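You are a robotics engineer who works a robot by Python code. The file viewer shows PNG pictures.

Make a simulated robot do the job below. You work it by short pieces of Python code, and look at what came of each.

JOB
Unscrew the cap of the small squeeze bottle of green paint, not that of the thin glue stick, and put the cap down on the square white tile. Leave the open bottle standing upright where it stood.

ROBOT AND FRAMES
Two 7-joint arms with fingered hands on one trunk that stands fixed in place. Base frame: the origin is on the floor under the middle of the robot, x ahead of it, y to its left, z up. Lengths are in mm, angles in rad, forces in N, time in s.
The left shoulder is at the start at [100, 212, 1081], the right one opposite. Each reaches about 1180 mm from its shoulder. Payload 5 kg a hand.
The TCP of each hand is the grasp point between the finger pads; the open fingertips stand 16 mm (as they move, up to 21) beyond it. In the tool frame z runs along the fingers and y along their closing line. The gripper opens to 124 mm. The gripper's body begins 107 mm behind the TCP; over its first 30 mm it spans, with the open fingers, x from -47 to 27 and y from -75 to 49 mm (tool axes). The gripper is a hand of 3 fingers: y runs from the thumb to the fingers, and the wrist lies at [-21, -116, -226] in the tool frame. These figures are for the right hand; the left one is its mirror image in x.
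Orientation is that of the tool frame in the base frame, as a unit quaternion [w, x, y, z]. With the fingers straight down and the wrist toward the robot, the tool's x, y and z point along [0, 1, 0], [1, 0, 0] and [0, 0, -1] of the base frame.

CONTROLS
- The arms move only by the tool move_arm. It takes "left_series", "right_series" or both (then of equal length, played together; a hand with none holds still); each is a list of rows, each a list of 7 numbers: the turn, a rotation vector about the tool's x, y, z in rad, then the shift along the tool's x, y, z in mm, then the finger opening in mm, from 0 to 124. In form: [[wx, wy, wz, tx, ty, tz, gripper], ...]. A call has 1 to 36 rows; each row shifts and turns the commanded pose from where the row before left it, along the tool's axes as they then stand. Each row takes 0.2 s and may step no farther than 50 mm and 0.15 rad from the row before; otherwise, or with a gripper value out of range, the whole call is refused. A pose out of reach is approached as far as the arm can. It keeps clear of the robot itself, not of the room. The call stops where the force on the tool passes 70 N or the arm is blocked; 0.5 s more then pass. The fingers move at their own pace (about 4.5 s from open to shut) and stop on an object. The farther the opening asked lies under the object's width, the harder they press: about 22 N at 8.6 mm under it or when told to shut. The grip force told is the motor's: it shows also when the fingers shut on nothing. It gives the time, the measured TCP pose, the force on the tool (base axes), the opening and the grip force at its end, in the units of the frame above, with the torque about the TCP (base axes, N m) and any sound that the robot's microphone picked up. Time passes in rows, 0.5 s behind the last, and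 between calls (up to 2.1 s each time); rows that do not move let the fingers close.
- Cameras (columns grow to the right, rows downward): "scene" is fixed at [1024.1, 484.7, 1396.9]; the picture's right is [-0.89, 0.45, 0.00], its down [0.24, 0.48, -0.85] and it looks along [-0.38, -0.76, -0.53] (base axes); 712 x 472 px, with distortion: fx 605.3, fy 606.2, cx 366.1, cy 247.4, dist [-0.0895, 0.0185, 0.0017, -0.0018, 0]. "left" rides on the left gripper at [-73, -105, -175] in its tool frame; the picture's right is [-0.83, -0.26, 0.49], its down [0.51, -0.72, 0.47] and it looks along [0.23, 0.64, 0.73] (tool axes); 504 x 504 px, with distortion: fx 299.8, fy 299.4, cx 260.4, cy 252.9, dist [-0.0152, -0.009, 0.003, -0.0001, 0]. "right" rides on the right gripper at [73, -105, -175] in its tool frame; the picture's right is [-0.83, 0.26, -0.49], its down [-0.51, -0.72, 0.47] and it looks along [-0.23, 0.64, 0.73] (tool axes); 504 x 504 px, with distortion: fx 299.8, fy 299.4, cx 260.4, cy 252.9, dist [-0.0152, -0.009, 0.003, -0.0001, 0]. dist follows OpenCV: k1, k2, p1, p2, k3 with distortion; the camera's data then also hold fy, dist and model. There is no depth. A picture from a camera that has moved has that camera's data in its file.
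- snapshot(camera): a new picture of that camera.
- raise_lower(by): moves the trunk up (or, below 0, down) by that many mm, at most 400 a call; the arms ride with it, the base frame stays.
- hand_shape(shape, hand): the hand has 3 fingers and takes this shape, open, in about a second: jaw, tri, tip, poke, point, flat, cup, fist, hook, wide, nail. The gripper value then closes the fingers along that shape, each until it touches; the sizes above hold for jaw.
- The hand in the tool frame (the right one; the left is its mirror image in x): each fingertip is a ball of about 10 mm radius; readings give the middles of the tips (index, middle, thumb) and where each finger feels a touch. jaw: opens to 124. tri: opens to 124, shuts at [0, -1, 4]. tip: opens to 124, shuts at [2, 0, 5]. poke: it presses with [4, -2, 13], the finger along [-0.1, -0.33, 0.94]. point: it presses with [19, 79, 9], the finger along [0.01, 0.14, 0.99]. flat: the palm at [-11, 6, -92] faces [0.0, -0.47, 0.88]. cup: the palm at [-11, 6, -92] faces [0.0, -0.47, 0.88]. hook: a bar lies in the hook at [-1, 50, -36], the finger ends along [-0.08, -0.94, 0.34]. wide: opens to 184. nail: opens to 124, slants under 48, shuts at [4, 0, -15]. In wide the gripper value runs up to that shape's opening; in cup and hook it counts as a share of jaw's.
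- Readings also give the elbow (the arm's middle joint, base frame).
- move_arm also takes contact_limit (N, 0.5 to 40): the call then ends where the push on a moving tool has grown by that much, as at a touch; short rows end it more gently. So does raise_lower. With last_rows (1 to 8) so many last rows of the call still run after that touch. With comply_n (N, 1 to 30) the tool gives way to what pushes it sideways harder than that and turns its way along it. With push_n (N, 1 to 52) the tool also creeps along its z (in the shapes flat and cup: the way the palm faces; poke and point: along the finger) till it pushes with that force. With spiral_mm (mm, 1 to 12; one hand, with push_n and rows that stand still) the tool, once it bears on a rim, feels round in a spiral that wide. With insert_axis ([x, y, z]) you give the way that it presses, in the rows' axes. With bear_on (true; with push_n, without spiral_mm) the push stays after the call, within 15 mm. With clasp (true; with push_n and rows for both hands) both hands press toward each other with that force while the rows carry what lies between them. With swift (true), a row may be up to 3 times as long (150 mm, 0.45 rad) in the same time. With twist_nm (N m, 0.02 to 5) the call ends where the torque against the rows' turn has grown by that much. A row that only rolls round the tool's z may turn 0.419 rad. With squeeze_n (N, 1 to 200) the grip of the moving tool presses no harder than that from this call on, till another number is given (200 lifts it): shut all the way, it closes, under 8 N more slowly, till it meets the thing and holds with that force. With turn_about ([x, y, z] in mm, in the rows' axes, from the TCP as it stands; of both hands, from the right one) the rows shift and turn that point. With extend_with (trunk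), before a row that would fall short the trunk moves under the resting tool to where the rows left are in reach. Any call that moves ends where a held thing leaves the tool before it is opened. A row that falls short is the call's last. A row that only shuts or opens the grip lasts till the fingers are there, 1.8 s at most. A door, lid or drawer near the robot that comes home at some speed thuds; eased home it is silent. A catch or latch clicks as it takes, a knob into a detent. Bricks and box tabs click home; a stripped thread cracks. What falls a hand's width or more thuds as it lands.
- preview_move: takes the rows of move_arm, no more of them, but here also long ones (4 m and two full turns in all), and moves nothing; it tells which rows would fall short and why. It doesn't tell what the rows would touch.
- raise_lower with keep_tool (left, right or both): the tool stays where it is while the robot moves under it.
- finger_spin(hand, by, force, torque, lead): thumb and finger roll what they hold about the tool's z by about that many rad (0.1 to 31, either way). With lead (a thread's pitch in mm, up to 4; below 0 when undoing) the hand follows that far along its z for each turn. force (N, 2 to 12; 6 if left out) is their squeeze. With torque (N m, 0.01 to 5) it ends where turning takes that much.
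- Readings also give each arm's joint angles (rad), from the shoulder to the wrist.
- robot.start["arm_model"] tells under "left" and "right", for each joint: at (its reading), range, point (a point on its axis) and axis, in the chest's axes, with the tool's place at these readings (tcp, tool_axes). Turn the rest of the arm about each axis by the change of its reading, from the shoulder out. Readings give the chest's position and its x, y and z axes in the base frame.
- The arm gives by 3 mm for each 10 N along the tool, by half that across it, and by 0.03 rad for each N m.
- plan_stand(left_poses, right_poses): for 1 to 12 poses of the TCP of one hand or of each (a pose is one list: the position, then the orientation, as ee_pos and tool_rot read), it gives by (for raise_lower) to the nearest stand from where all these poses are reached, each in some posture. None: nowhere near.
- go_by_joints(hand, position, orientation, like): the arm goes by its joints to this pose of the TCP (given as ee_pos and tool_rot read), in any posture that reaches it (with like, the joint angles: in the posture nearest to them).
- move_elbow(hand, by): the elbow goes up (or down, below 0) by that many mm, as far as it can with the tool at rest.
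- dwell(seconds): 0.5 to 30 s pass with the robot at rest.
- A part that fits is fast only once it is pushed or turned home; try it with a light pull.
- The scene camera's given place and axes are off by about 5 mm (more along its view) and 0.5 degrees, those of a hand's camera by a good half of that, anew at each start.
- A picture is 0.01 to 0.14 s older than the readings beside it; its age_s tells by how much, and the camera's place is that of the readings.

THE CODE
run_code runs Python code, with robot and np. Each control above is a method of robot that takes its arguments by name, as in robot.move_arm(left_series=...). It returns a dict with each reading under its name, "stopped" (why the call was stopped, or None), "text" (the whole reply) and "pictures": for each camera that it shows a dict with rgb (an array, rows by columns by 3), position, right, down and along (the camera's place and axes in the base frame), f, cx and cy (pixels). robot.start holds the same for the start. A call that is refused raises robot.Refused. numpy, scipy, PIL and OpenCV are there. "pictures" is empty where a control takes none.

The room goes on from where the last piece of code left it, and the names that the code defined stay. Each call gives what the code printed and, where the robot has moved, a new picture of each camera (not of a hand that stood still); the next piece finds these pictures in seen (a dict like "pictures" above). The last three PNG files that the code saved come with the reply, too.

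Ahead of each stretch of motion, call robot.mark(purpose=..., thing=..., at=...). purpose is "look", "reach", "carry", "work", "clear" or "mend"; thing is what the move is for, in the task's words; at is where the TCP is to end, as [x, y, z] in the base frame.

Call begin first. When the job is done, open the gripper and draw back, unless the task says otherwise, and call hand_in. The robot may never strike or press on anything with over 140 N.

Request:
begin()

```text
The code runs in /workdir/runs/start0.
time: 0.0
left_ee_pos: [761.2, 191.7, 1022.8]
left_tool_rot: [0.0, 0.708, 0.706, 0.0]
left_contact_force: [0.6, -0.1, -0.6]
left_wrist_torque: [-0.02, 0.0, 0.02]
left_grip_width: 123.6
left_grasp_force: 0.1
left_shape: jaw
left_fingertips: [[-8.3, 70.9, 3.7], [15.8, 70.6, 5.1], [-0.6, -72.0, 1.9]]
left_joint angles: [1.723, 0.572, -0.496, 1.967, 0.777, -2.011, 0.693]
left_elbow: [478.8, 457.9, 915.6]
right_ee_pos: [575.1, -362.1, 1015.7]
right_tool_rot: [0.0, 0.707, 0.707, 0.0]
right_contact_force: [-0.5, 0.5, -0.9]
right_wrist_torque: [0.02, 0.01, -0.02]
right_grip_width: 123.7
right_grasp_force: 0.0
right_shape: jaw
right_fingertips: [[8.6, 71.0, 4.7], [-16.2, 71.8, 4.4], [0.3, -71.4, 1.7]]
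right_joint angles: [0.796, 2.11, -0.002, 2.332, 1.578, -0.86, 0.895]
right_elbow: [96.4, -621.1, 1326.9]
trunk travel left (down, up): [-269.0, 294.0]
chest position: [84.7, 0.9, 1092.6]
chest axes: [[0.8045, -0.0002, -0.594], [0.0002, 1.0, 0.0], [0.594, -0.0001, 0.8045]]
at 0 s; pictures: scene, right, left
```

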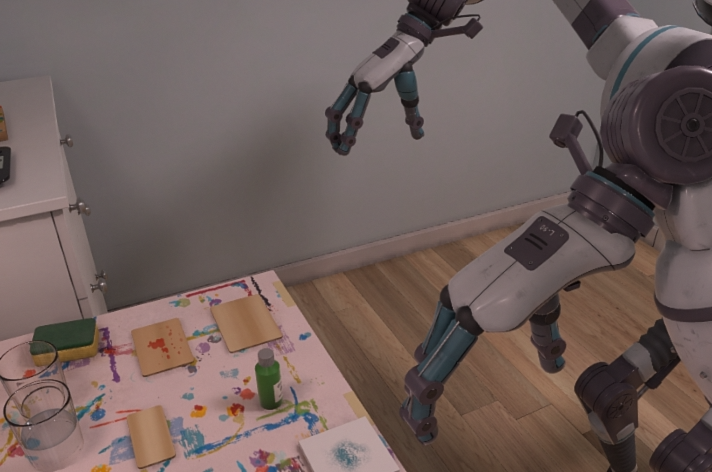

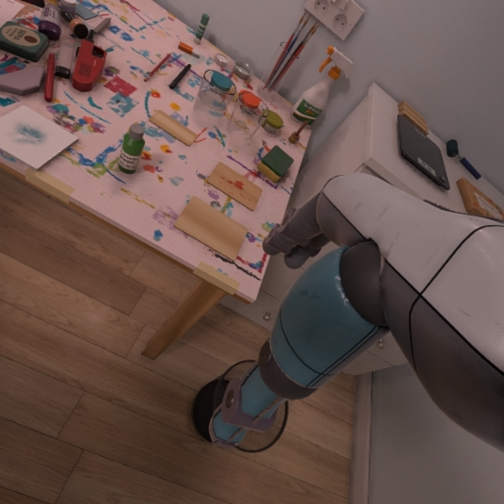

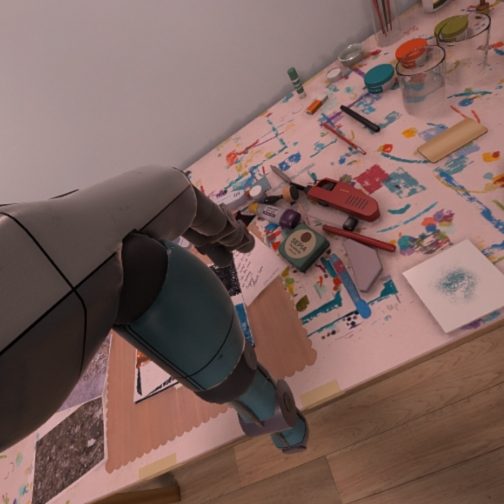

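```python
import cv2, json
from PIL import Image
S=robot.start
print(S.keys())
for k,p in S['pictures'].items():
    print(k,{a:b for a,b in p.items() if a!='rgb'})
print(S['arm_model'])
def crop(p,box,name,s=6):
    im=Image.fromarray(np.asarray(p['rgb']).astype(np.uint8)).crop(box)
    im=im.resize((im.width*s,im.height*s),Image.BICUBIC); im.save(name)
P=S['pictures']
crop(P['scene'],(230,332,410,472),'a.png',6)
crop(P['right'],(0,90,170,200),'b.png',6)
crop(P['left'],(384,220,504,350),'c.png',6)
```

```text
dict_keys(['stopped', 'text', 'time', 'left_ee_pos', 'left_tool_rot', 'left_contact_force', 'left_wrist_torque', 'left_grip_width', 'left_grasp_force', 'left_shape', 'left_fingertips', 'left_joint angles', 'left_elbow', 'right_ee_pos', 'right_tool_rot', 'right_contact_force', 'right_wrist_torque', 'right_grip_width', 'right_grasp_force', 'right_shape', 'right_fingertips', 'right_joint angles', 'right_elbow', 'trunk travel left (down, up)', 'chest position', 'chest axes', 'pictures', 'arm_model'])
scene {'position': array([1024.1,  484.7, 1396.9]), 'right': array([-0.8947,  0.4468,  0.    ]), 'down': array([ 0.238 ,  0.4767, -0.8462]), 'along': array([-0.3781, -0.7571, -0.5328]), 'f': 605.3, 'cx': 366.1, 'cy': 247.4, 'fy': 606.2, 'dist': array([-0.0895,  0.0185,  0.0017, -0.0018,  0.    ]), 'model': 'radial', 'age_s': 0.026}
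right {'position': array([ 470.7, -287.7, 1191.1]), 'right': array([ 0.2607, -0.83  ,  0.4931]), 'down': array([-0.723 , -0.5063, -0.47  ]), 'along': array([ 0.6397, -0.2341, -0.7321]), 'f': 299.8, 'cx': 260.4, 'cy': 252.9, 'fy': 299.4, 'dist': array([-0.0152, -0.009 ,  0.003 , -0.0001,  0.    ]), 'model': 'radial', 'age_s': 0.026}
left {'position': array([ 655.5,  119.9, 1197.8]), 'right': array([-0.2637, -0.8291, -0.493 ]), 'down': array([-0.7214,  0.5088, -0.4697]), 'along': array([ 0.6403,  0.2318, -0.7323]), 'f': 299.8, 'cx': 260.4, 'cy': 252.9, 'fy': 299.4, 'dist': array([-0.0152, -0.009 ,  0.003 , -0.0001,  0.    ]), 'model': 'radial', 'age_s': 0.031}
{'left': {'at': [1.72229, 0.57264, -0.49498, 1.96734, 0.77615, -2.0101, 0.69202], 'range': [[-1.15192, 2.96706], [-0.40143, 2.56563], [-2.56563, 2.56563], [0.03491, 2.51327], [-2.86234, 2.86234], [-2.00713, 2.00713], [-3.00197, 3.00197]], 'point': [[20.0, 127.9, 0.0], [20.0, 211.7, 0.0], [139.2, 289.5, 18.2], [421.8, 456.6, 93.3], [421.6, 387.4, 221.6], [358.9, 214.0, 458.6], [411.6, 214.0, 442.9]], 'axis': [[0.0, -1.0, 0.0], [-0.1509, 0.0, 0.9885], [-0.8308, -0.5419, -0.1268], [0.5431, -0.7396, -0.3976], [0.2086, 0.5776, -0.7892], [-0.1822, -0.7699, -0.6116], [-0.9584, 0.0, 0.2855]], 'slides': [False, False, False, False, False, False, False], 'tcp': [585.9, 192.6, 345.9], 'tool_axes': [[0.0, 1.0, 0.0], [0.8048, 0.0, 0.5936], [0.5936, 0.0, -0.8048]]}, 'right': {'at': [0.79552, 2.10958, -0.0014, 2.33211, 1.57743, -0.86045, 0.89553], 'range': [[-1.15192, 2.96706], [-0.40143, 2.56563], [-2.56563, 2.56563], [0.03491, 2.51327], [-2.86234, 2.86234], [-2.00713, 2.00713], [-3.00197, 3.00197]], 'point': [[20.0, -128.0, 0.0], [20.0, -211.7, 0.0], [-32.6, -334.9, 51.5], [-130.2, -622.4, 197.4], [-14.9, -561.1, 262.4], [213.4,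 -383.4, 343.1], [266.1, -383.5, 327.4]], 'axis': [[0.0, -1.0, 0.0], [-0.7, 0.0, -0.7142], [-0.3665, -0.8583, 0.3592], [-0.612, 0.5131, 0.6018], [0.7601, 0.5916, 0.2686], [0.2223, -0.6253, 0.7481], [0.9586, -0.0001, -0.2849]], 'slides': [False, False, False, False, False, False, False], 'tcp': [440.5, -362.1, 230.5], 'tool_axes': [[0.0002, 1.0, 0.0001], [0.8044, -0.0002, 0.5941], [0.5941, 0.0, -0.8044]]}}
at 0 s; pictures: a.png, b.png, c.png
```

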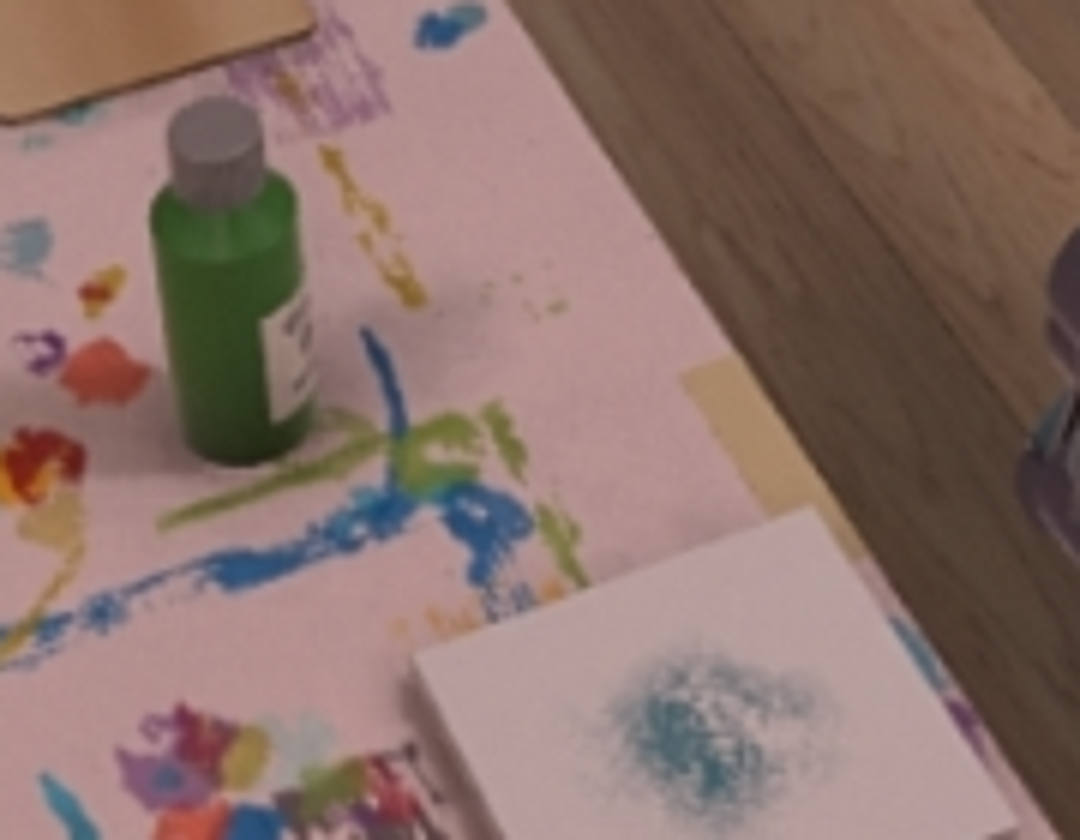

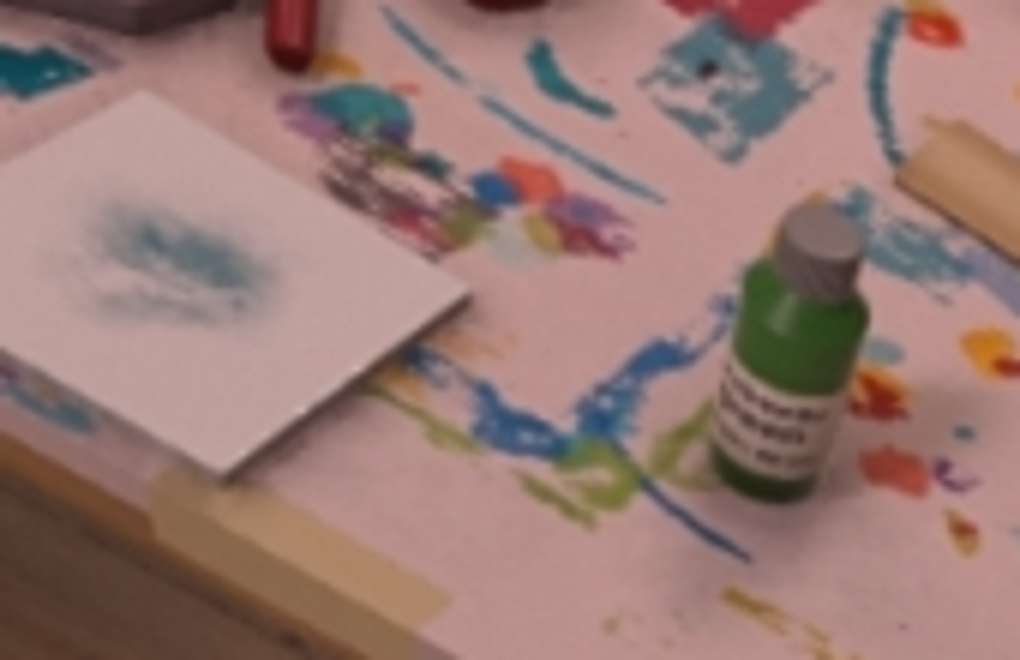

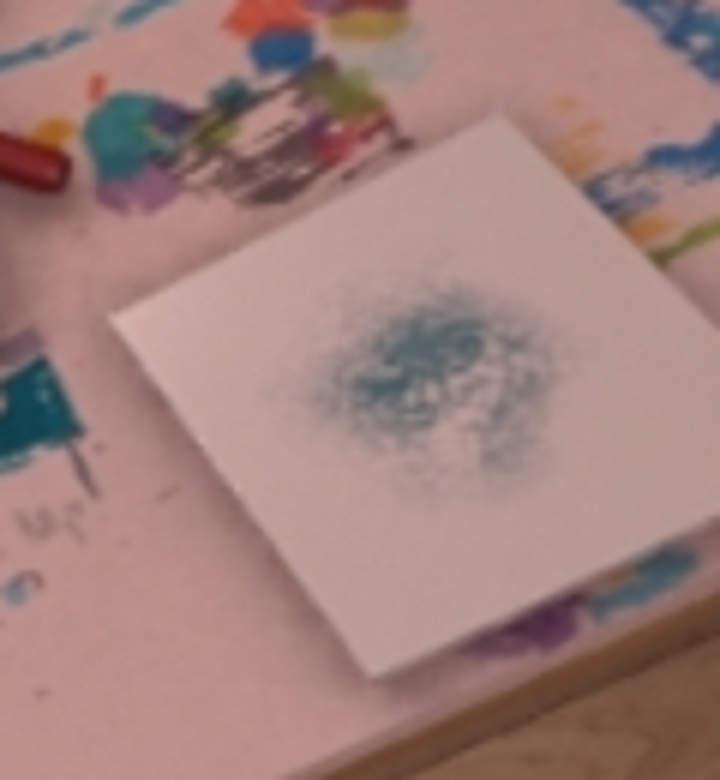

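```python
from scipy.spatial.transform import Rotation as Rot
np.set_printoptions(precision=3,suppress=True)
def K(p): return np.array([[p['f'],0,p['cx']],[0,p['fy'],p['cy']],[0,0,1.]])
def Rc(p):
    M=np.array([p['right'],p['down'],p['along']],float).T
    u,s,v=np.linalg.svd(M); return u@v
def ray(p,uv):
    n=cv2.undistortPoints(np.array([[uv]],float),K(p),np.array(p['dist'],float))[0,0]
    d=Rc(p)@np.array([n[0],n[1],1]); return np.array(p['position'],float),d/np.linalg.norm(d)
def tri(*obs):
    A=np.zeros((3,3));b=np.zeros(3);rs=[ray(*o) for o in obs]
    for o,d in rs:
        M=np.eye(3)-np.outer(d,d);A+=M;b+=M@o
    X=np.linalg.solve(A,b)
    return X,[round(float(np.linalg.norm(np.cross(X-o,d))),1) for o,d in rs]
def onz(p,uv,z):
    o,d=ray(p,uv); return o+d*(z-o[2])/d[2]
def proj(p,X):
    X=np.atleast_2d(np.array(X,float)); c=(X-p['position'])@Rc(p)
    return cv2.projectPoints(c,np.zeros(3),np.zeros(3),K(p),np.array(p['dist'],float))[0][:,0]
def cp(box,x,y,s=6): return (box[0]+x/s-0.5,box[1]+y/s-0.5)
a=(230,332);b=(0,90);c=(384,220)
sc,ri,le=P['scene'],P['right'],P['left']
print('cap top',tri((sc,cp(a,214,128)),(ri,cp(b,824,232))))
print('tile c1',tri((sc,cp(a,414,657)),(ri,cp(b,470,291)),(le,cp(c,499,114))))
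print('tile c2',tri((sc,cp(a,810,506)),(ri,cp(b,223,475))))
print('tile c3',tri((le,cp(c,110,318)),(ri,cp(b,143,90))))
print('orange blob',tri((sc,cp(a,104,372)),(ri,cp(b,895,469))))
print('blue line end',tri((sc,cp(a,365,330)),(ri,cp(b,749,559))))
print('blue blob',tri((sc,cp(a,252,830)),(ri,cp(b,492,188)),(le,cp(c,280,50))))
crop(sc,(0,236,356,472),'a.png',4)
crop(ri,(0,0,340,320),'b.png',4)
crop(le,(200,0,504,400),'c.png',3)
```

```text
cap top (array([ 870.637, -132.002,  836.921]), [0.6, 0.6])
tile c1 (array([864.499, -39.718, 749.916]), [1.8, 1.8, 2.3])
tile c2 (array([764.92 , -41.557, 750.335]), [1.2, 1.2])
tile c3 (array([869.356,  61.498, 744.614]), [0.7, 0.7])
orange blob (array([ 898.002, -160.692,  744.81 ]), [0.4, 0.4])
blue line end (array([ 835.523, -147.265,  743.898]), [0.9, 0.9])
blue blob (array([911.285, -15.162, 744.238]), [1.9, 1.9, 2.9])
at 0 s; pictures: a.png, b.png, c.png
```

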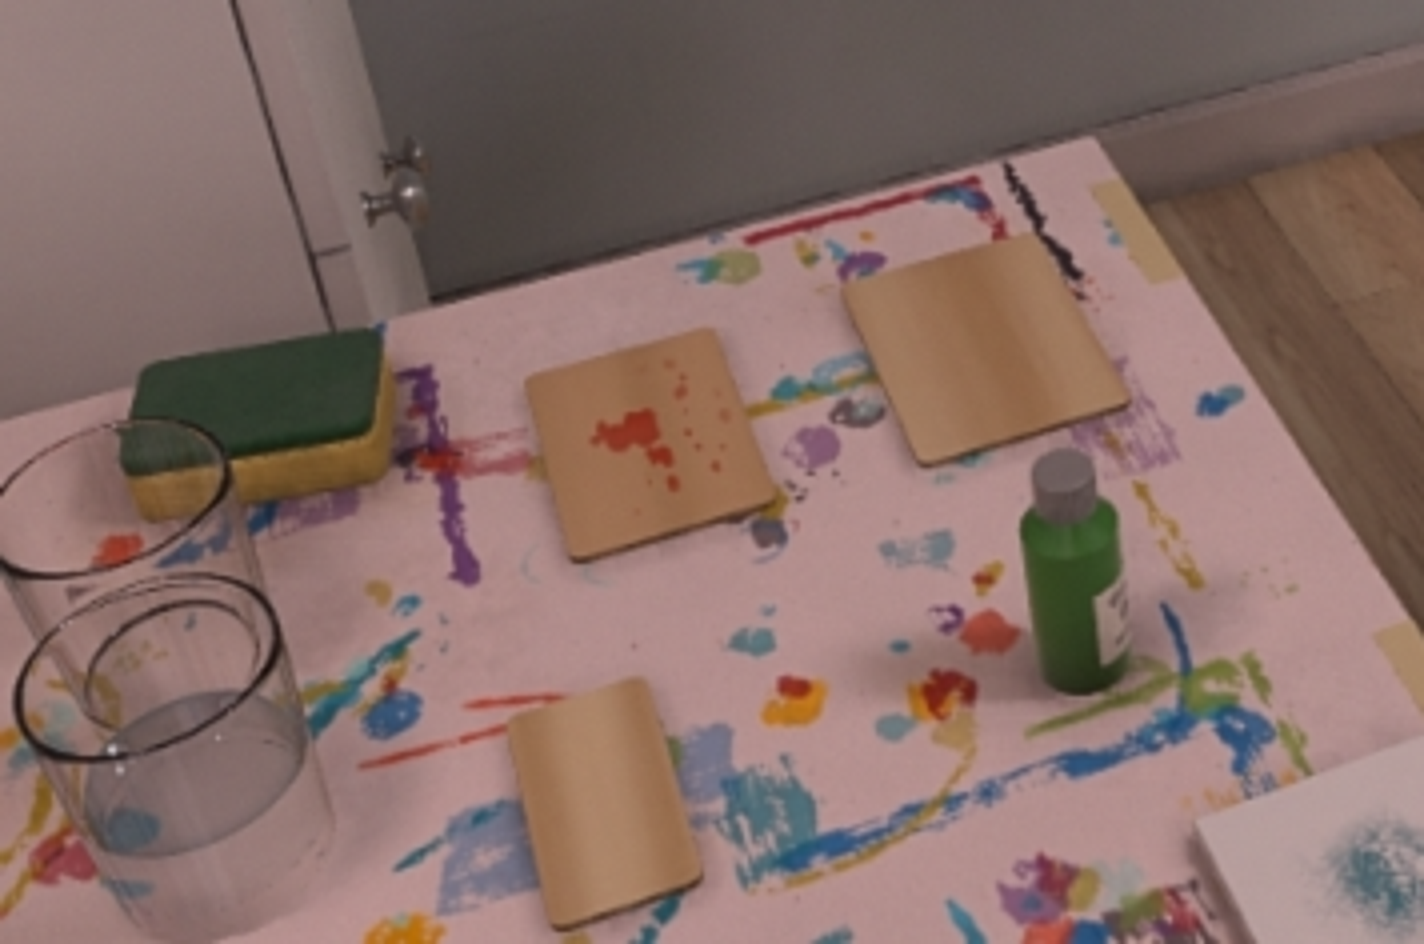

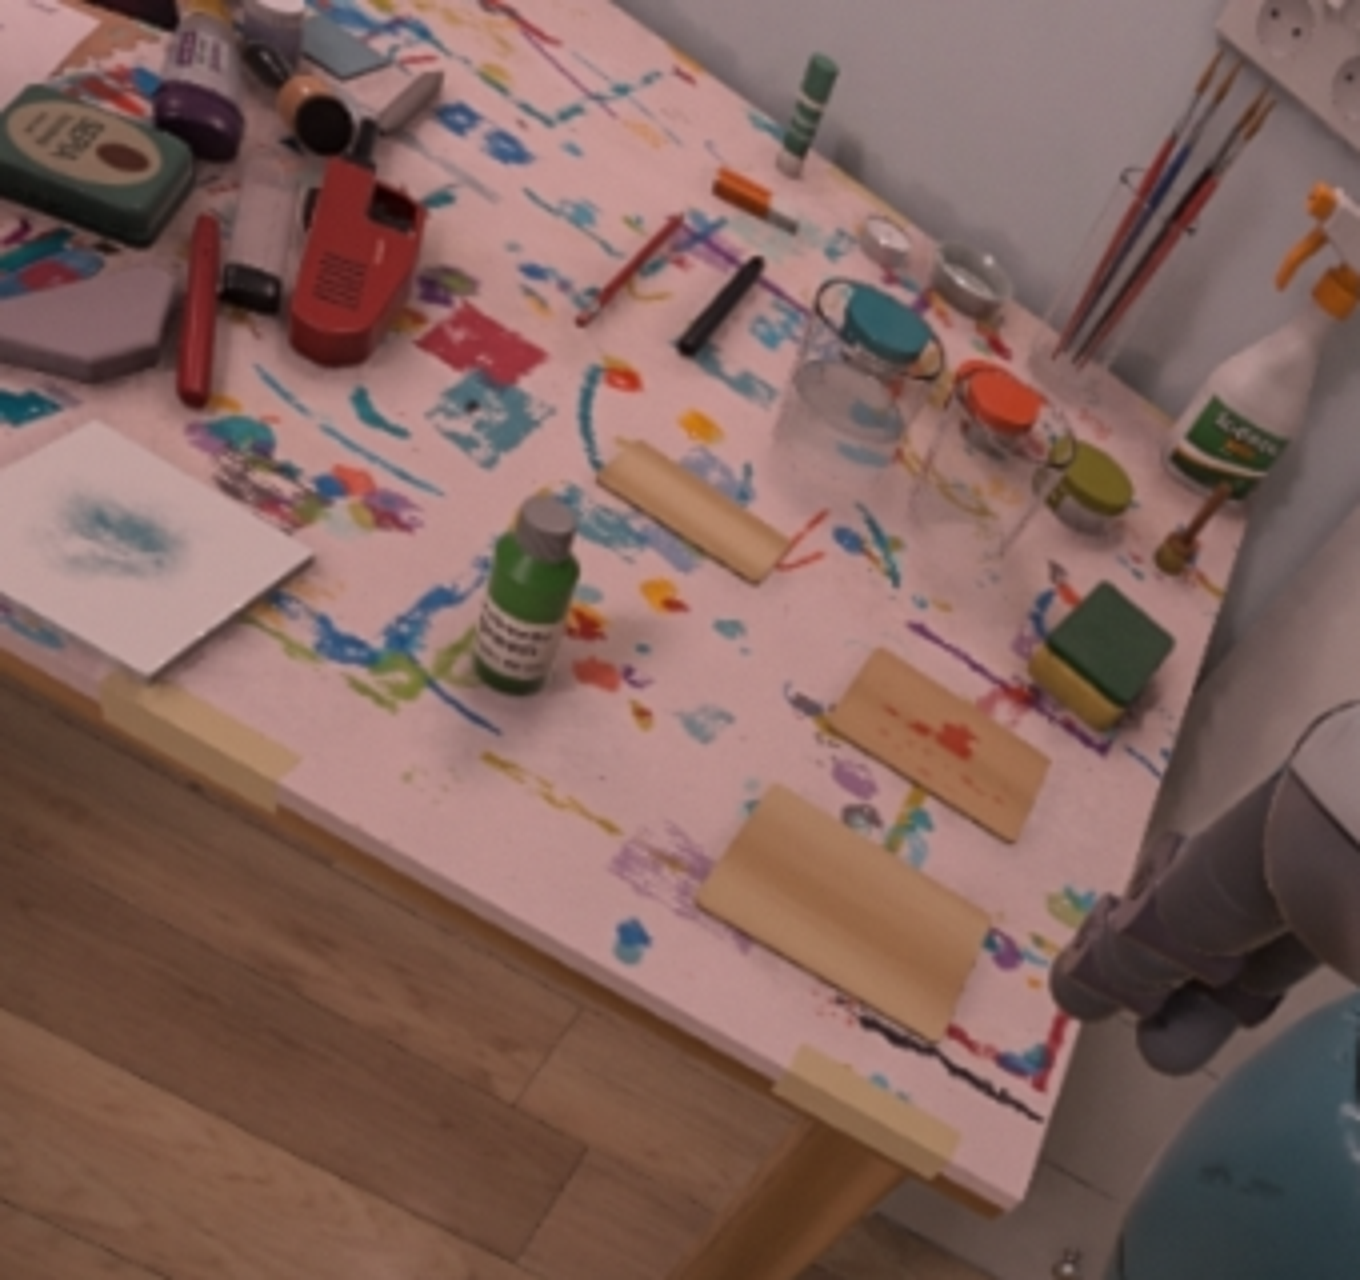

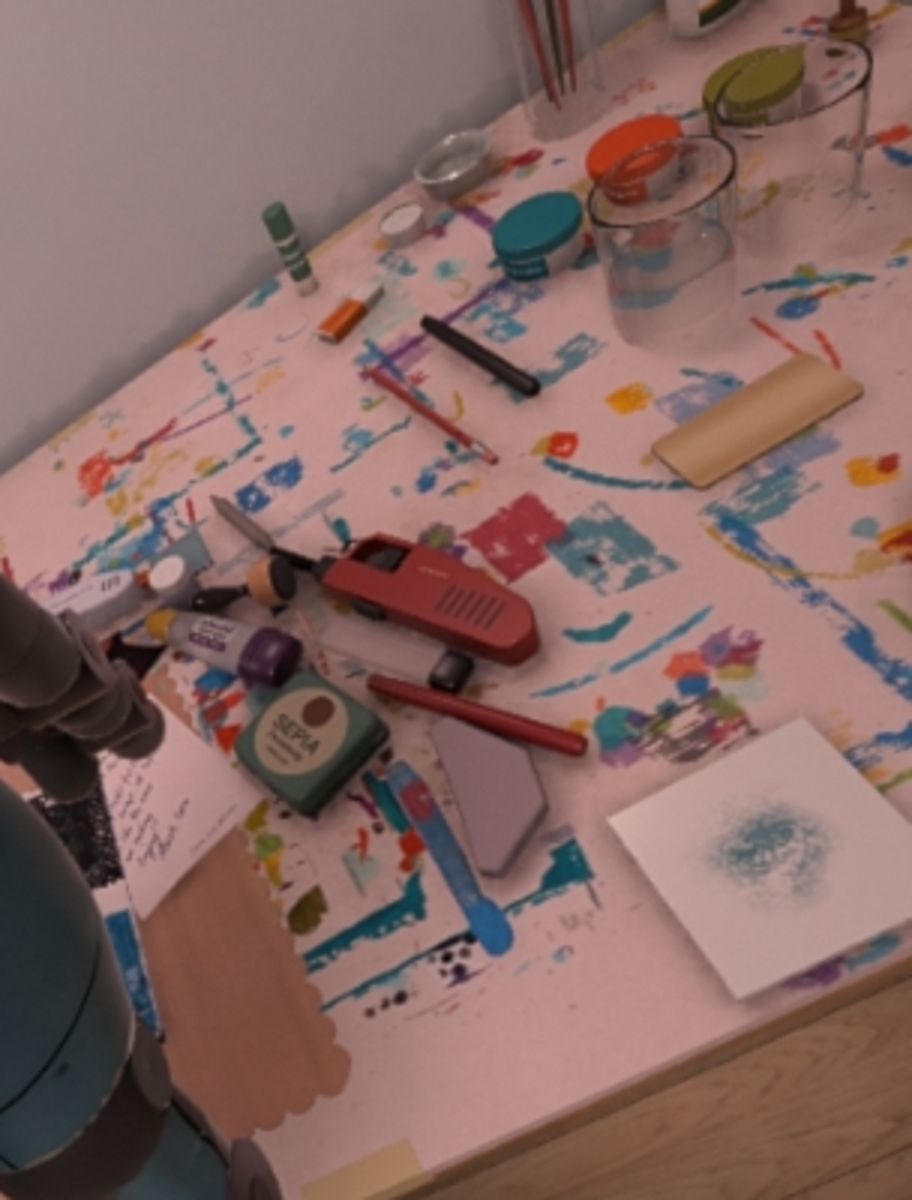

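```python
from scipy.spatial.transform import Slerp
from PIL import ImageDraw
def q2R(q): return Rot.from_quat([q[1],q[2],q[3],q[0]]).as_matrix()
def R2q(R):
    q=Rot.from_matrix(R).as_quat(); return [q[3],q[0],q[1],q[2]]
def pose(r,h): return np.array(r[h+'_ee_pos'],float),q2R(r[h+'_tool_rot'])
def Rdown(az):
    a=np.radians(az); y=np.array([np.cos(a),np.sin(a),0]); z=np.array([0,0,-1.]); return np.array([np.cross(y,z),y,z]).T
def Rside(az,pit):
    a=np.radians(az);p=np.radians(pit)
    z=np.array([np.cos(a)*np.cos(p),np.sin(a)*np.cos(p),-np.sin(p)]); y=np.array([np.sin(a),-np.cos(a),0]); return np.array([np.cross(y,z),y,z]).T
def torows(poses,gs):
    rows=[]
    for (p0,R0),(p1,R1),g in zip(poses[:-1],poses[1:],gs):
        rows.append([*map(float,Rot.from_matrix(R0.T@R1).as_rotvec()),*map(float,R0.T@(p1-p0)),float(g)])
    return rows
def ease(n,r=0.3):
    t=(np.arange(n)+.5)/n; v=np.minimum(1,np.minimum(t,1-t)/r); s=np.r_[0,np.cumsum(v)]; return s/s[-1]
def path(A,B,n,ctrl=None):
    s=ease(n); sl=Slerp([0,1],Rot.from_matrix([A[1],B[1]]))
    pts=[A[0]]+[np.array(c,float) for c in (ctrl or [])]+[B[0]]
    out=[]
    for u in s:
        q=list(pts)
        while len(q)>1: q=[(1-u)*q[i]+u*q[i+1] for i in range(len(q)-1)]
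        out.append((q[0],sl(min(u,1)).as_matrix()))
    return out
def overlay(p,B,rings,name,half=45,s=10):
    c=proj(p,[B[0],B[1],795])[0]; box=tuple(int(v) for v in (c[0]-half,c[1]-half,c[0]-half+2*half,c[1]-half+2*half))
    im=Image.fromarray(np.asarray(p['rgb']).astype(np.uint8)).crop(box); im=im.resize((im.width*s,im.height*s),Image.BICUBIC)
    d=ImageDraw.Draw(im); t=np.linspace(0,2*np.pi,48)
    for z,r in rings:
        uv=proj(p,np.c_[B[0]+r*np.cos(t),B[1]+r*np.sin(t),0*t+z]); uv=(uv+0.5-box[:2])*s
        for u in uv: d.ellipse([u[0]-1,u[1]-1,u[0]+1,u[1]+1],fill=(255,255,0))
    im.save(name); return box
B=np.array([870.6,-132.0])
rings=[(837,10.7),(821,10.7),(812,17),(744.3,17)]
overlay(sc,B,rings,'a.png'); overlay(ri,B,rings,'b.png')
for az,pit in [(60,20),(75,20),(90,20),(70,15)]:
    RR=Rside(az,pit); pr=np.r_[B,780]
    print(az,pit,robot.plan_stand(right_poses=[[*pr,*R2q(RR)]],left_poses=[[*B,832,*R2q(Rdown(-45))],[816,10,762,*R2q(Rdown(-30))]])['text'])
    pa=path(pose(S,'right'),(pr-90*RR[:,2],RR),22)+path((pr-90*RR[:,2],RR),(pr,RR),5)[1:]
    print(robot.preview_move(right_series=torows(pa,[80]*40))['text'])
for az in (-70,-45,-20,10):
    pa=path(pose(S,'left'),(np.r_[B,832],Rdown(az)),20)
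    print(az,robot.preview_move(left_series=torows(pa,[80]*40))['text'])
```

```text
60 20 by: 0.0
right hand would fall short: row 22 (row 22: joint 1, 7 at its end (1 is at the shoulder); short by 4.0 mm and 0.035 rad; another posture of the arm reaches the last pose; with extend_with the robot looks for a place from which the rows are in reach)
right fingertips at the last pose, as now bent (base frame): [[936.0, -161.0, 788.0], [933.0, -169.0, 764.0], [810.0, -94.0, 780.0]]
75 20 by: 0.0
right hand would fall short: row 21 (row 21: joint 1, 7 at its end (1 is at the shoulder); short by 5.0 mm and 0.035 rad; another posture of the arm reaches the last pose; with extend_with the robot looks for a place from which the rows are in reach)
right fingertips at the last pose, as now bent (base frame): [[941.0, -144.0, 787.0], [940.0, -151.0, 764.0], [801.0, -112.0, 780.0]]
90 20 by: 0.0
right hand would fall short: row 20, 24 (row 20: joint 1, 5 at its end (1 is at the shoulder); short by 9.0 mm and 0.035 rad; another posture of the arm reaches the last pose; with extend_with the robot looks for a place from which the rows are in reach)
right fingertips at the last pose, as now bent (base frame): [[943.0, -125.0, 788.0], [944.0, -133.0, 764.0], [800.0, -130.0, 780.0]]
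70 15 by: 0.0
right hand would fall short: row 19, 20, 24 (row 19: joint 1, 7 at its end (1 is at the shoulder); short by 14.0 mm and 0.07 rad; another posture of the arm reaches the last pose; with extend_with the robot looks for a place from which the rows are in reach)
right fingertips at the last pose, as now bent (base frame): [[940.0, -151.0, 788.0], [939.0, -156.0, 764.0], [804.0, -106.0, 780.0]]
-70 every row is in reach
left fingertips at the last pose, as now bent (base frame): [[887.0, -200.0, 828.0], [911.0, -192.0, 827.0], [846.0, -63.0, 830.0]]
-45 every row is in reach
left fingertips at the last pose, as now bent (base frame): [[915.0, -187.0, 828.0], [933.0, -169.0, 827.0], [820.0, -80.0, 830.0]]
-20 every row is in reach
left fingertips at the last pose, as now bent (base frame): [[935.0, -164.0, 828.0], [943.0, -140.0, 827.0], [803.0, -107.0, 830.0]]
10 every row is in reach
left fingertips at the last pose, as now bent (base frame): [[943.0, -127.0, 828.0], [938.0, -102.0, 827.0], [800.0, -143.0, 830.0]]
at 0 s; pictures: scene, a.png, b.png
```

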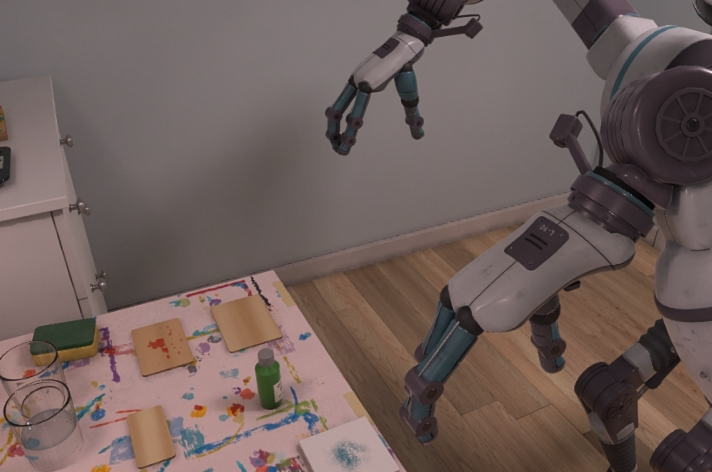

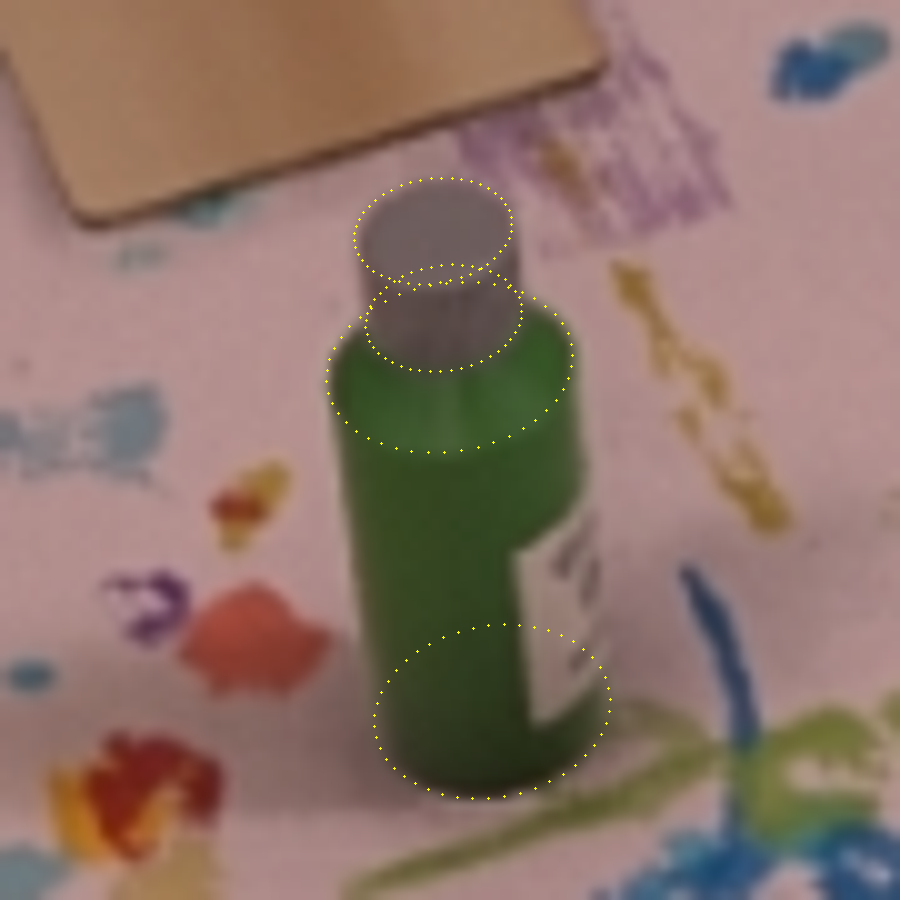

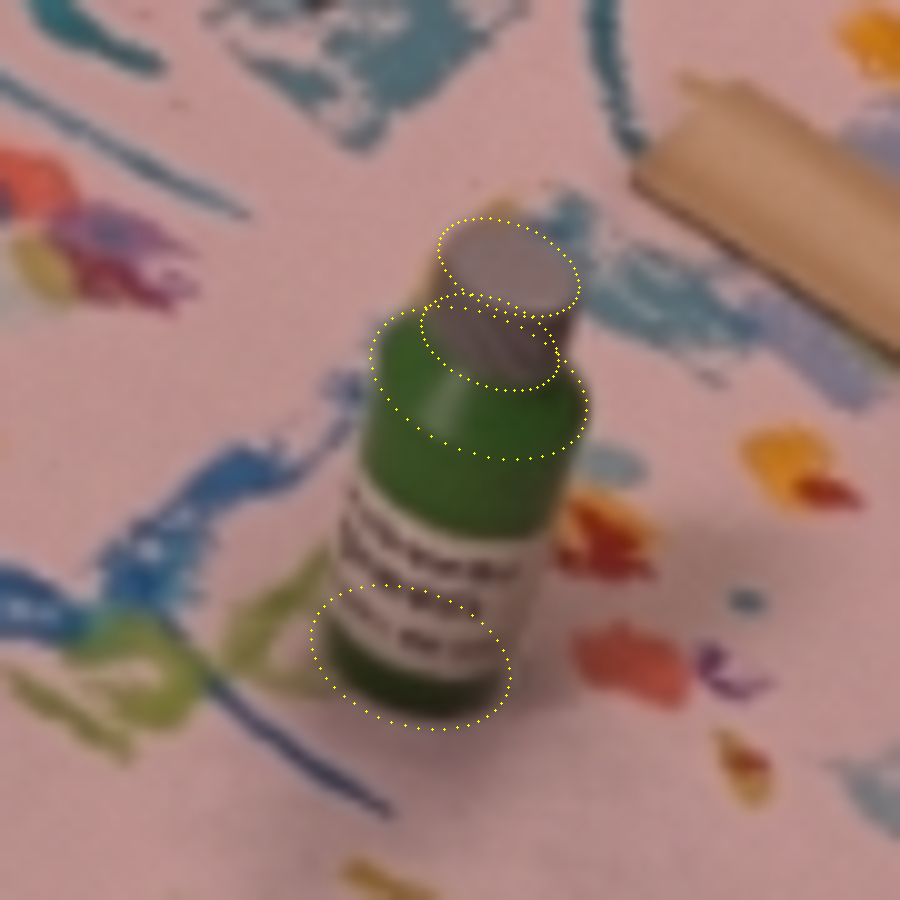

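```python
from scipy.optimize import least_squares
AM=S['arm_model']
def fk(h,q,r=S):
    m=AM[h]; R=np.eye(3); t=np.zeros(3); pts=[]
    for i in range(7):
        p=np.array(m['point'][i]); ax=np.array(m['axis'][i]); ax=ax/np.linalg.norm(ax)
        pts.append(R@p+t)
        Ri=Rot.from_rotvec(ax*(q[i]-m['at'][i])).as_matrix()
        t=R@(p-Ri@p)+t; R=R@Ri
    C=np.array(r['chest axes']).T; c=np.array(r['chest position'])
    return C@(R@np.array(m['tcp'])+t)+c, C@R@np.array(m['tool_axes']).T, np.array(pts)@C.T+c
print(fk('right',S['right_joint angles']))
def ik(h,p,R,q0,r=S,w=0.5):
    lo,hi=np.array(AM[h]['range']).T
    def f(q):
        a,b,_=fk(h,q,r); return np.r_[a-p,300*Rot.from_matrix(b@R.T).as_rotvec(),w*(q-q0)]
    s=least_squares(f,np.clip(q0,lo+1e-3,hi-1e-3),bounds=(lo,hi)); return s.x,np.linalg.norm(s.fun[:6])
rng=np.random.default_rng(0)
lo,hi=np.array(AM['right']['range']).T
RR=Rside(70,20); pr=np.r_[B,780]
sol=[]
for i in range(40):
    q,e=ik('right',pr,RR,rng.uniform(lo,hi))
    if e<1: sol.append(q)
for q in sorted(sol,key=lambda q:(q[5]>0,q[0])): print(q,fk('right',q)[2][3],fk('right',q)[2][5])
q=np.array(S['right_joint angles'])
pa=path(pose(S,'right'),(pr-90*RR[:,2],RR),22)+path((pr-90*RR[:,2],RR),(pr,RR),5)[1:]
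for p_,R_ in pa:
    q,e=ik('right',p_,R_,q); print(q,round(e,1),fk('right',q)[2][3])
```

```text
(array([ 575.887, -361.403, 1016.452]), array([[ 0.,  1.,  0.],
       [ 1., -0.,  0.],
       [ 0.,  0., -1.]]), array([[ 100.764, -127.104, 1080.72 ],
       [ 100.748, -210.804, 1080.72 ],
       [  88.954, -333.968, 1153.442],
       [  96.942, -621.402, 1328.897],
       [ 228.352, -560.198, 1312.683],
       [ 460.074, -382.684, 1241.939],
       [ 493.144, -382.789, 1198.003]]))
[-0.818  2.285  0.86   1.764 -0.797 -0.466 -2.45 ] [ 435.074 -554.588 1096.518] [ 686.764 -298.358  836.891]
[-0.556  2.566  0.374  1.764 -0.878 -0.746 -2.017] [ 492.5   -460.472 1200.75 ] [ 686.783 -298.393  836.887]
[ 0.966  0.254 -0.044  1.765  0.851 -0.891  0.851] [ 284.563 -329.443  653.69 ] [ 686.836 -298.373  837.08 ]
[ 0.971  0.088  0.105  1.765  0.802 -1.022  0.704] [ 290.808 -256.69   642.556] [ 686.843 -298.387  837.077]
[ 0.988 -0.024  0.207  1.765  0.758 -1.108  0.604] [ 298.736 -206.787  643.687] [ 686.847 -298.396  837.072]
[ 1.011 -0.112  0.29   1.764  0.718 -1.174  0.525] [ 307.077 -167.686  649.697] [ 686.847 -298.401  837.066]
[ 1.156 -0.401  0.621  1.764  0.54  -1.379  0.233] [349.112 -43.132 706.012] [ 686.858 -298.426  837.045]
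[ 1.202  0.788 -0.7    1.765  0.751 -0.424  1.556] [ 313.475 -533.713  796.646] [ 686.796 -298.316  837.068]
[ 1.338  0.876 -0.916  1.765  0.584 -0.338  1.846] [ 329.328 -560.19   844.287] [ 686.783 -298.302  837.052]
[ 1.502  0.936 -1.151  1.765  0.322 -0.282  2.221] [ 346.256 -576.775  890.955] [ 686.763 -298.287  837.021]
[ 1.644  0.964 -1.345  1.765  0.061 -0.264  2.564] [ 359.98  -583.961  926.539] [ 686.746 -298.284  836.977]
[ 1.778  0.974 -1.525  1.765 -0.18  -0.269  2.878] [ 372.742 -586.595  958.164] [ 686.744 -298.29   836.957]
[ 1.835  0.975 -1.6    1.765 -0.274 -0.276  3.002] [ 378.18  -586.662  971.26 ] [ 686.743 -298.297  836.939]
[ 2.493 -0.369  2.566  1.764 -0.466 -1.438 -1.12 ] [ 544.185  -56.742 1179.929] [ 686.834 -298.455  836.928]
[ 2.493 -0.369  2.566  1.764 -0.466 -1.438 -1.12 ] [ 544.184  -56.739 1179.93 ] [ 686.834 -298.452  836.929]
[-1.152  2.179  1.334  1.764  2.647  0.312  0.165] [ 393.644 -583.712 1007.485] [ 686.861 -298.431  837.048]
[-0.7    2.369  0.67   1.765  2.288  0.559  0.865] [ 455.59  -528.854 1136.769] [ 686.838 -298.377  837.074]
[ 0.983 -0.     0.185  1.765 -2.374  1.09  -2.516] [ 296.662 -217.332  642.783] [ 686.762 -298.353  836.892]
[ 1.017  0.522 -0.311  1.765 -2.263  0.666 -2.019] [ 288.615 -440.003  703.368] [ 686.784 -298.394  836.886]
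[ 1.076  0.643 -0.461  1.765 -2.287  0.559 -1.862] [ 296.797 -484.849  739.128] [ 686.799 -298.414  836.889]
[ 1.156 -0.401  0.62   1.765 -2.601  1.379 -2.909] [348.924 -43.124 705.891] [ 686.749 -298.32   836.916]
[ 1.348  0.881 -0.93   1.765 -2.571  0.333 -1.275] [ 330.318 -561.523  847.238] [ 686.822 -298.442  836.917]
[ 1.387  0.898 -0.988  1.765 -2.629  0.316 -1.188] [ 334.532 -566.416  859.123] [ 686.833 -298.452  836.925]
[ 1.471  0.928 -1.107  1.765 -2.765  0.289 -0.995] [ 343.104 -574.449  882.614] [ 686.835 -298.451  836.938]
[ 1.472  0.928 -1.109  1.765 -2.768  0.289 -0.992] [ 343.255 -574.569  883.021] [ 686.841 -298.457  836.942]
[ 1.838  0.975 -1.605  1.765  2.862  0.277 -0.132] [ 378.493 -586.672  972.093] [ 686.859 -298.446  837.01 ]
[ 1.844  0.975 -1.612  1.765  2.853  0.278 -0.121] [ 379.038 -586.643  973.394] [ 686.857 -298.444  837.014]
[ 2.024  0.958 -1.854  1.765  2.606  0.323  0.226] [ 397.251 -582.386 1015.668] [ 686.86  -298.43   837.046]
[ 2.108  0.94  -1.969  1.765  2.515  0.354  0.367] [ 406.566 -577.865 1036.445] [ 686.858 -298.421  837.052]
[ 2.448  0.767 -2.483  1.765  2.285  0.565  0.874] [ 456.827 -527.062 1139.084] [ 686.836 -298.372  837.076]
[ 2.494 -0.369  2.566  1.765  2.676  1.438  2.022] [ 544.099  -56.545 1180.007] [ 686.772 -298.294  837.037]
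[ 2.494 -0.369  2.566  1.765  2.676  1.438  2.022] [ 544.1    -56.547 1180.008] [ 686.775 -298.296  837.039]
[ 2.494  0.72  -2.566  1.765  2.271  0.612  0.947] [ 466.677 -511.575 1157.212] [ 686.836 -298.37   837.077]
[ 0.8    2.108 -0.007  2.334  1.577 -0.86   0.894] 0.0 [  96.017 -621.952 1327.969]
[ 0.796  2.106 -0.006  2.332  1.574 -0.857  0.898] 0.0 [  97.238 -622.548 1326.996]
[ 0.783  2.098 -0.002  2.328  1.568 -0.845  0.911] 0.0 [ 100.89  -624.312 1324.048]
[ 0.761  2.086  0.005  2.321  1.557 -0.827  0.934] 0.0 [ 106.943 -627.169 1319.045]
[ 0.728  2.068  0.016  2.311  1.541 -0.8    0.966] 0.0 [ 115.348 -630.975 1311.892]
[ 0.683  2.047  0.033  2.297  1.518 -0.763  1.007] 0.0 [ 126.052 -635.483 1302.542]
[ 0.624  2.023  0.057  2.28   1.488 -0.717  1.06 ] 0.0 [ 139.019 -640.298 1291.119]
[ 0.546  1.998  0.092  2.259  1.448 -0.657  1.126] 0.0 [ 154.3   -644.841 1278.056]
[ 0.458  1.979  0.133  2.236  1.401 -0.591  1.199] 0.0 [ 169.976 -648.116 1265.555]
[ 0.361  1.964  0.183  2.211  1.345 -0.522  1.283] 0.0 [ 186.035 -650.211 1253.481]
[ 0.253  1.952  0.243  2.184  1.273 -0.452  1.381] 0.0 [ 202.501 -651.625 1240.478]
[ 0.131  1.94   0.322  2.155  1.182 -0.389  1.497] 0.0 [ 219.039 -652.981 1224.547]
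[-0.011  1.925  0.425  2.123  1.069 -0.336  1.629] 0.0 [ 235.112 -654.493 1204.361]
[-0.179  1.909  0.56   2.089  0.936 -0.293  1.777] 0.0 [ 250.314 -655.767 1179.911]
[-0.375  1.898  0.728  2.051  0.784 -0.258  1.939] 0.0 [ 264.408 -656.197 1151.73 ]
[-0.596  1.895  0.927  2.011  0.619 -0.232  2.108] 0.0 [ 277.18  -655.238 1120.136]
[-0.829  1.903  1.144  1.968  0.456 -0.211  2.27 ] 0.0 [ 288.2   -652.44  1085.679]
[-1.029  1.921  1.335  1.928  0.327 -0.197  2.393] 0.0 [ 296.121 -648.202 1053.897]
[-1.152  1.946  1.447  1.894  0.171 -0.184  2.551] 0.0 [ 303.383 -642.921 1031.499]
[-1.152  1.972  1.419  1.866 -0.142 -0.177  2.892] 0.0 [ 313.959 -637.401 1028.143]
[-1.152  1.99   1.41   1.849 -0.231 -0.182  3.002] 4.4 [ 321.384 -633.359 1026.164]
[-1.152  2.001  1.41   1.84  -0.217 -0.185  3.002] 9.2 [ 325.657 -630.975 1025.207]
[-1.152  2.004  1.41   1.837 -0.213 -0.186  3.002] 10.8 [ 327.073 -630.172 1024.89 ]
[-1.152  2.019  1.406  1.833 -0.211 -0.197  3.002] 11.2 [ 333.09  -626.672 1023.441]
[-1.152  2.064  1.396  1.82  -0.207 -0.23   3.002] 12.8 [ 351.047 -615.485 1019.121]
[-1.152  2.11   1.387  1.805 -0.202 -0.261  3.002] 14.4 [ 368.784 -603.271 1014.863]
[-1.152  2.157  1.378  1.786 -0.197 -0.29   3.002] 16.1 [ 386.201 -590.045 1010.687]
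[-1.152  2.172  1.375  1.779 -0.195 -0.299  3.002] 16.7 [ 391.92  -585.414 1009.317]
at 0 s; pictures: none, as the robot has not moved
```

```python
print('cab corner',tri((sc,(68,205)),(ri,(366,161))), tri((sc,(50,76)),(ri,(373,83))))
print('table corner',tri((sc,(273,270)),(ri,(254,299))))
print('glass', tri((sc,(37,402.5)),(ri,(219.5,81.5)),(le,(420.5,60))))
RR=Rside(68,18); pr=np.r_[B,780]
pre=pr-85*RR[:,2]+[0,0,8]
qg,e=ik('right',pre,RR,np.array([1.0,0.75,-0.55,1.85,0.85,-0.5,1.4])); print(qg,e,pre)
q0=np.array(S['right_joint angles'])
for u in np.linspace(0,1,11):
    p_,R_,pts=fk('right',q0+(qg-q0)*u)
    print(round(u,1),p_,'finger',p_+R_@[-16,72,5],'thumb',p_+R_@[0,-72,2],'elbow',pts[3],'wrist',pts[5])
```

```text
cab corner (array([1077.906, -523.529,  928.87 ]), [0.5, 0.5]) (array([1041.571, -426.13 , 1111.475]), [55.7, 55.7])
table corner (array([ 756.849, -448.671,  745.105]), [0.1, 0.1])
glass (array([1161.697, -170.241,  835.993]), [0.5, 1.3, 1.7])
[ 1.04   0.858 -0.466  1.851  0.933 -0.454  1.398] 0.0002951095395037461 [ 840.317 -206.953  814.266]
0.0 [ 575.887 -361.403 1016.452] finger [ 647.884 -377.43  1011.459] thumb [ 503.885 -361.375 1014.444] elbow [  96.942 -621.402 1328.897] wrist [ 460.074 -382.684 1241.939]
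0.1 [ 606.611 -371.386 1008.876] finger [ 677.987 -390.47  1006.314] thumb [ 535.006 -367.175 1002.286] elbow [ 100.875 -649.52  1274.95 ] wrist [ 474.255 -416.878 1221.294]
0.2 [ 636.427 -379.511  996.943] finger [ 706.925 -401.733  995.664] thumb [ 565.608 -370.763  987.117] elbow [ 108.006 -670.395 1218.276] wrist [ 489.539 -446.255 1193.608]
0.3 [ 665.502 -384.141  980.579] finger [ 735.003 -409.318  979.491] thumb [ 595.693 -370.82   968.849] elbow [ 118.323 -683.682 1159.948] wrist [ 506.191 -469.268 1159.689]
0.4 [ 693.946 -383.648  960.136] finger [ 762.455 -411.368  958.262] thumb [ 625.22  -365.998  947.743] elbow [ 131.71  -689.165 1101.06 ] wrist [ 524.337 -484.528 1120.642]
0.5 [ 721.762 -376.516  936.368] finger [ 789.387 -406.181  932.894] thumb [ 654.064 -355.016  924.404] elbow [ 147.946 -686.758 1042.707] wrist [ 543.939 -490.868 1077.817]
0.6 [ 748.81  -361.438  910.38 ] finger [ 815.739 -392.315  904.683] thumb [ 681.982 -336.752  899.747] elbow [ 166.712 -676.504  985.959] wrist [ 564.785 -487.389 1032.756]
0.7 [ 774.778 -337.399  883.56 ] finger [ 841.249 -368.663  875.22 ] thumb [ 708.585 -310.329  874.948] elbow [ 187.597 -658.581  931.844] wrist [ 586.479 -473.499  987.118]
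0.8 [ 799.168 -303.741  857.487] finger [ 865.447 -334.517  846.292] thumb [ 733.328 -275.175  851.362] elbow [ 210.108 -633.29   881.321] wrist [ 608.447 -448.937  942.614]
0.9 [ 821.298 -260.204  833.833] finger [ 887.656 -289.603  819.77 ] thumb [ 755.506 -231.08   830.443] elbow [ 233.678 -601.057  835.263] wrist [ 629.955 -413.791  900.931]
1.0 [ 840.317 -206.953  814.266] finger [ 907.006 -234.101  797.504] thumb [ 774.27  -178.217  813.648] elbow [ 257.685 -562.421  794.442] wrist [ 650.134 -368.488  863.657]
at 0 s; pictures: none, as the robot has not moved
```

```python
robot.mark(purpose="reach",thing="small squeeze bottle of green paint",at=[float(v) for v in pre])
r=robot.go_by_joints(hand='right',position=[float(v) for v in pre],orientation=[float(v) for v in R2q(RR)],like=[float(v) for v in qg])
print(r['text'])
```

```text
time: 4.6
left_ee_pos: [761.1, 191.8, 1022.8]
left_tool_rot: [0.0, 0.708, 0.706, 0.0]
left_contact_force: [0.0, -0.5, 0.0]
left_wrist_torque: [0.0, 0.0, -0.05]
left_grip_width: 123.6
left_grasp_force: 0.1
left_shape: jaw
left_fingertips: [[-8.3, 70.9, 3.7], [15.8, 70.6, 5.1], [-0.6, -72.0, 1.9]]
left_joint angles: [1.719, 0.569, -0.49, 1.967, 0.771, -2.012, 0.688]
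left_elbow: [482.6, 453.3, 916.1]
right_ee_pos: [841.4, -205.9, 814.8]
right_tool_rot: [-0.328, 0.671, 0.455, 0.485]
right_contact_force: [0.5, -0.1, 0.0]
right_wrist_torque: [0.0, 0.02, -0.03]
right_grip_width: 123.8
right_grasp_force: 0.0
right_shape: jaw
right_fingertips: [[8.6, 71.0, 4.7], [-16.2, 71.8, 4.4], [0.3, -71.4, 1.7]]
right_joint angles: [1.08, 0.901, -0.539, 1.848, 0.904, -0.415, 1.468]
right_elbow: [263.4, -577.2, 812.0]
trunk travel left (down, up): [-269.0, 294.0]
chest position: [84.5, 1.0, 1093.0]
chest axes: [[0.8048, 0.0, -0.5936], [-0.0001, 1.0, 0.0], [0.5936, 0.0001, 0.8048]]
at 5 s; pictures: scene, right
```

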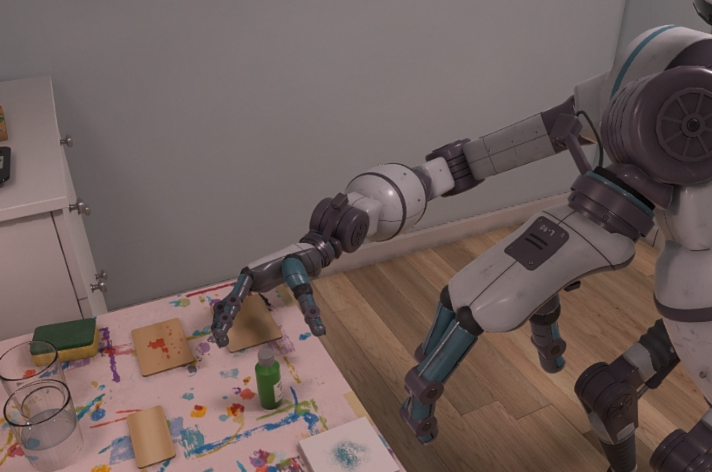

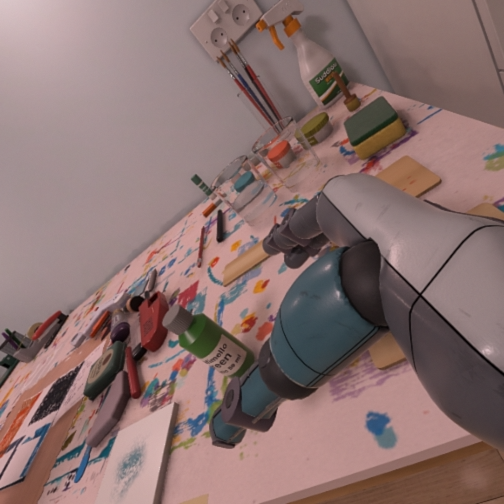

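```python
r1=r; sc1=seen['scene']; ri1=seen['right']
print(overlay(ri1,B,rings,'a.png',half=60,s=8))
def tipsov(p,r,hands,box,name,s=8,extra=None):
    im=Image.fromarray(np.asarray(p['rgb']).astype(np.uint8)).crop(box); im=im.resize((im.width*s,im.height*s),Image.BICUBIC)
    im=im.point(lambda v:min(255,int(255*(v/220)**0.8)))
    d=ImageDraw.Draw(im)
    for h in hands:
        p_,R_=pose(r,h)
        for t in r[h+'_fingertips']:
            X=p_+R_@np.array(t); u=(proj(p,X)[0]+.5-box[:2])*s; rad=10*p['f']/((X-p['position'])@p['along'])*s
            d.ellipse([u[0]-rad,u[1]-rad,u[0]+rad,u[1]+rad],outline=(0,255,255))
    if extra:
        Bq,rg=extra; t=np.linspace(0,2*np.pi,48)
        for z,rr in rg:
            uv=proj(p,np.c_[Bq[0]+rr*np.cos(t),Bq[1]+rr*np.sin(t),0*t+z]); uv=(uv+0.5-box[:2])*s
            for u in uv: d.ellipse([u[0]-1,u[1]-1,u[0]+1,u[1]+1],fill=(255,255,0))
    im.save(name)
tipsov(sc1,r1,['right'],(195,230,375,420),'b.png',6,(B,rings))
tipsov(ri1,r1,['right'],(150,210,350,460),'c.png',5)
```

```text
(152, 280, 272, 400)
at 5 s; pictures: a.png, b.png, c.png
```

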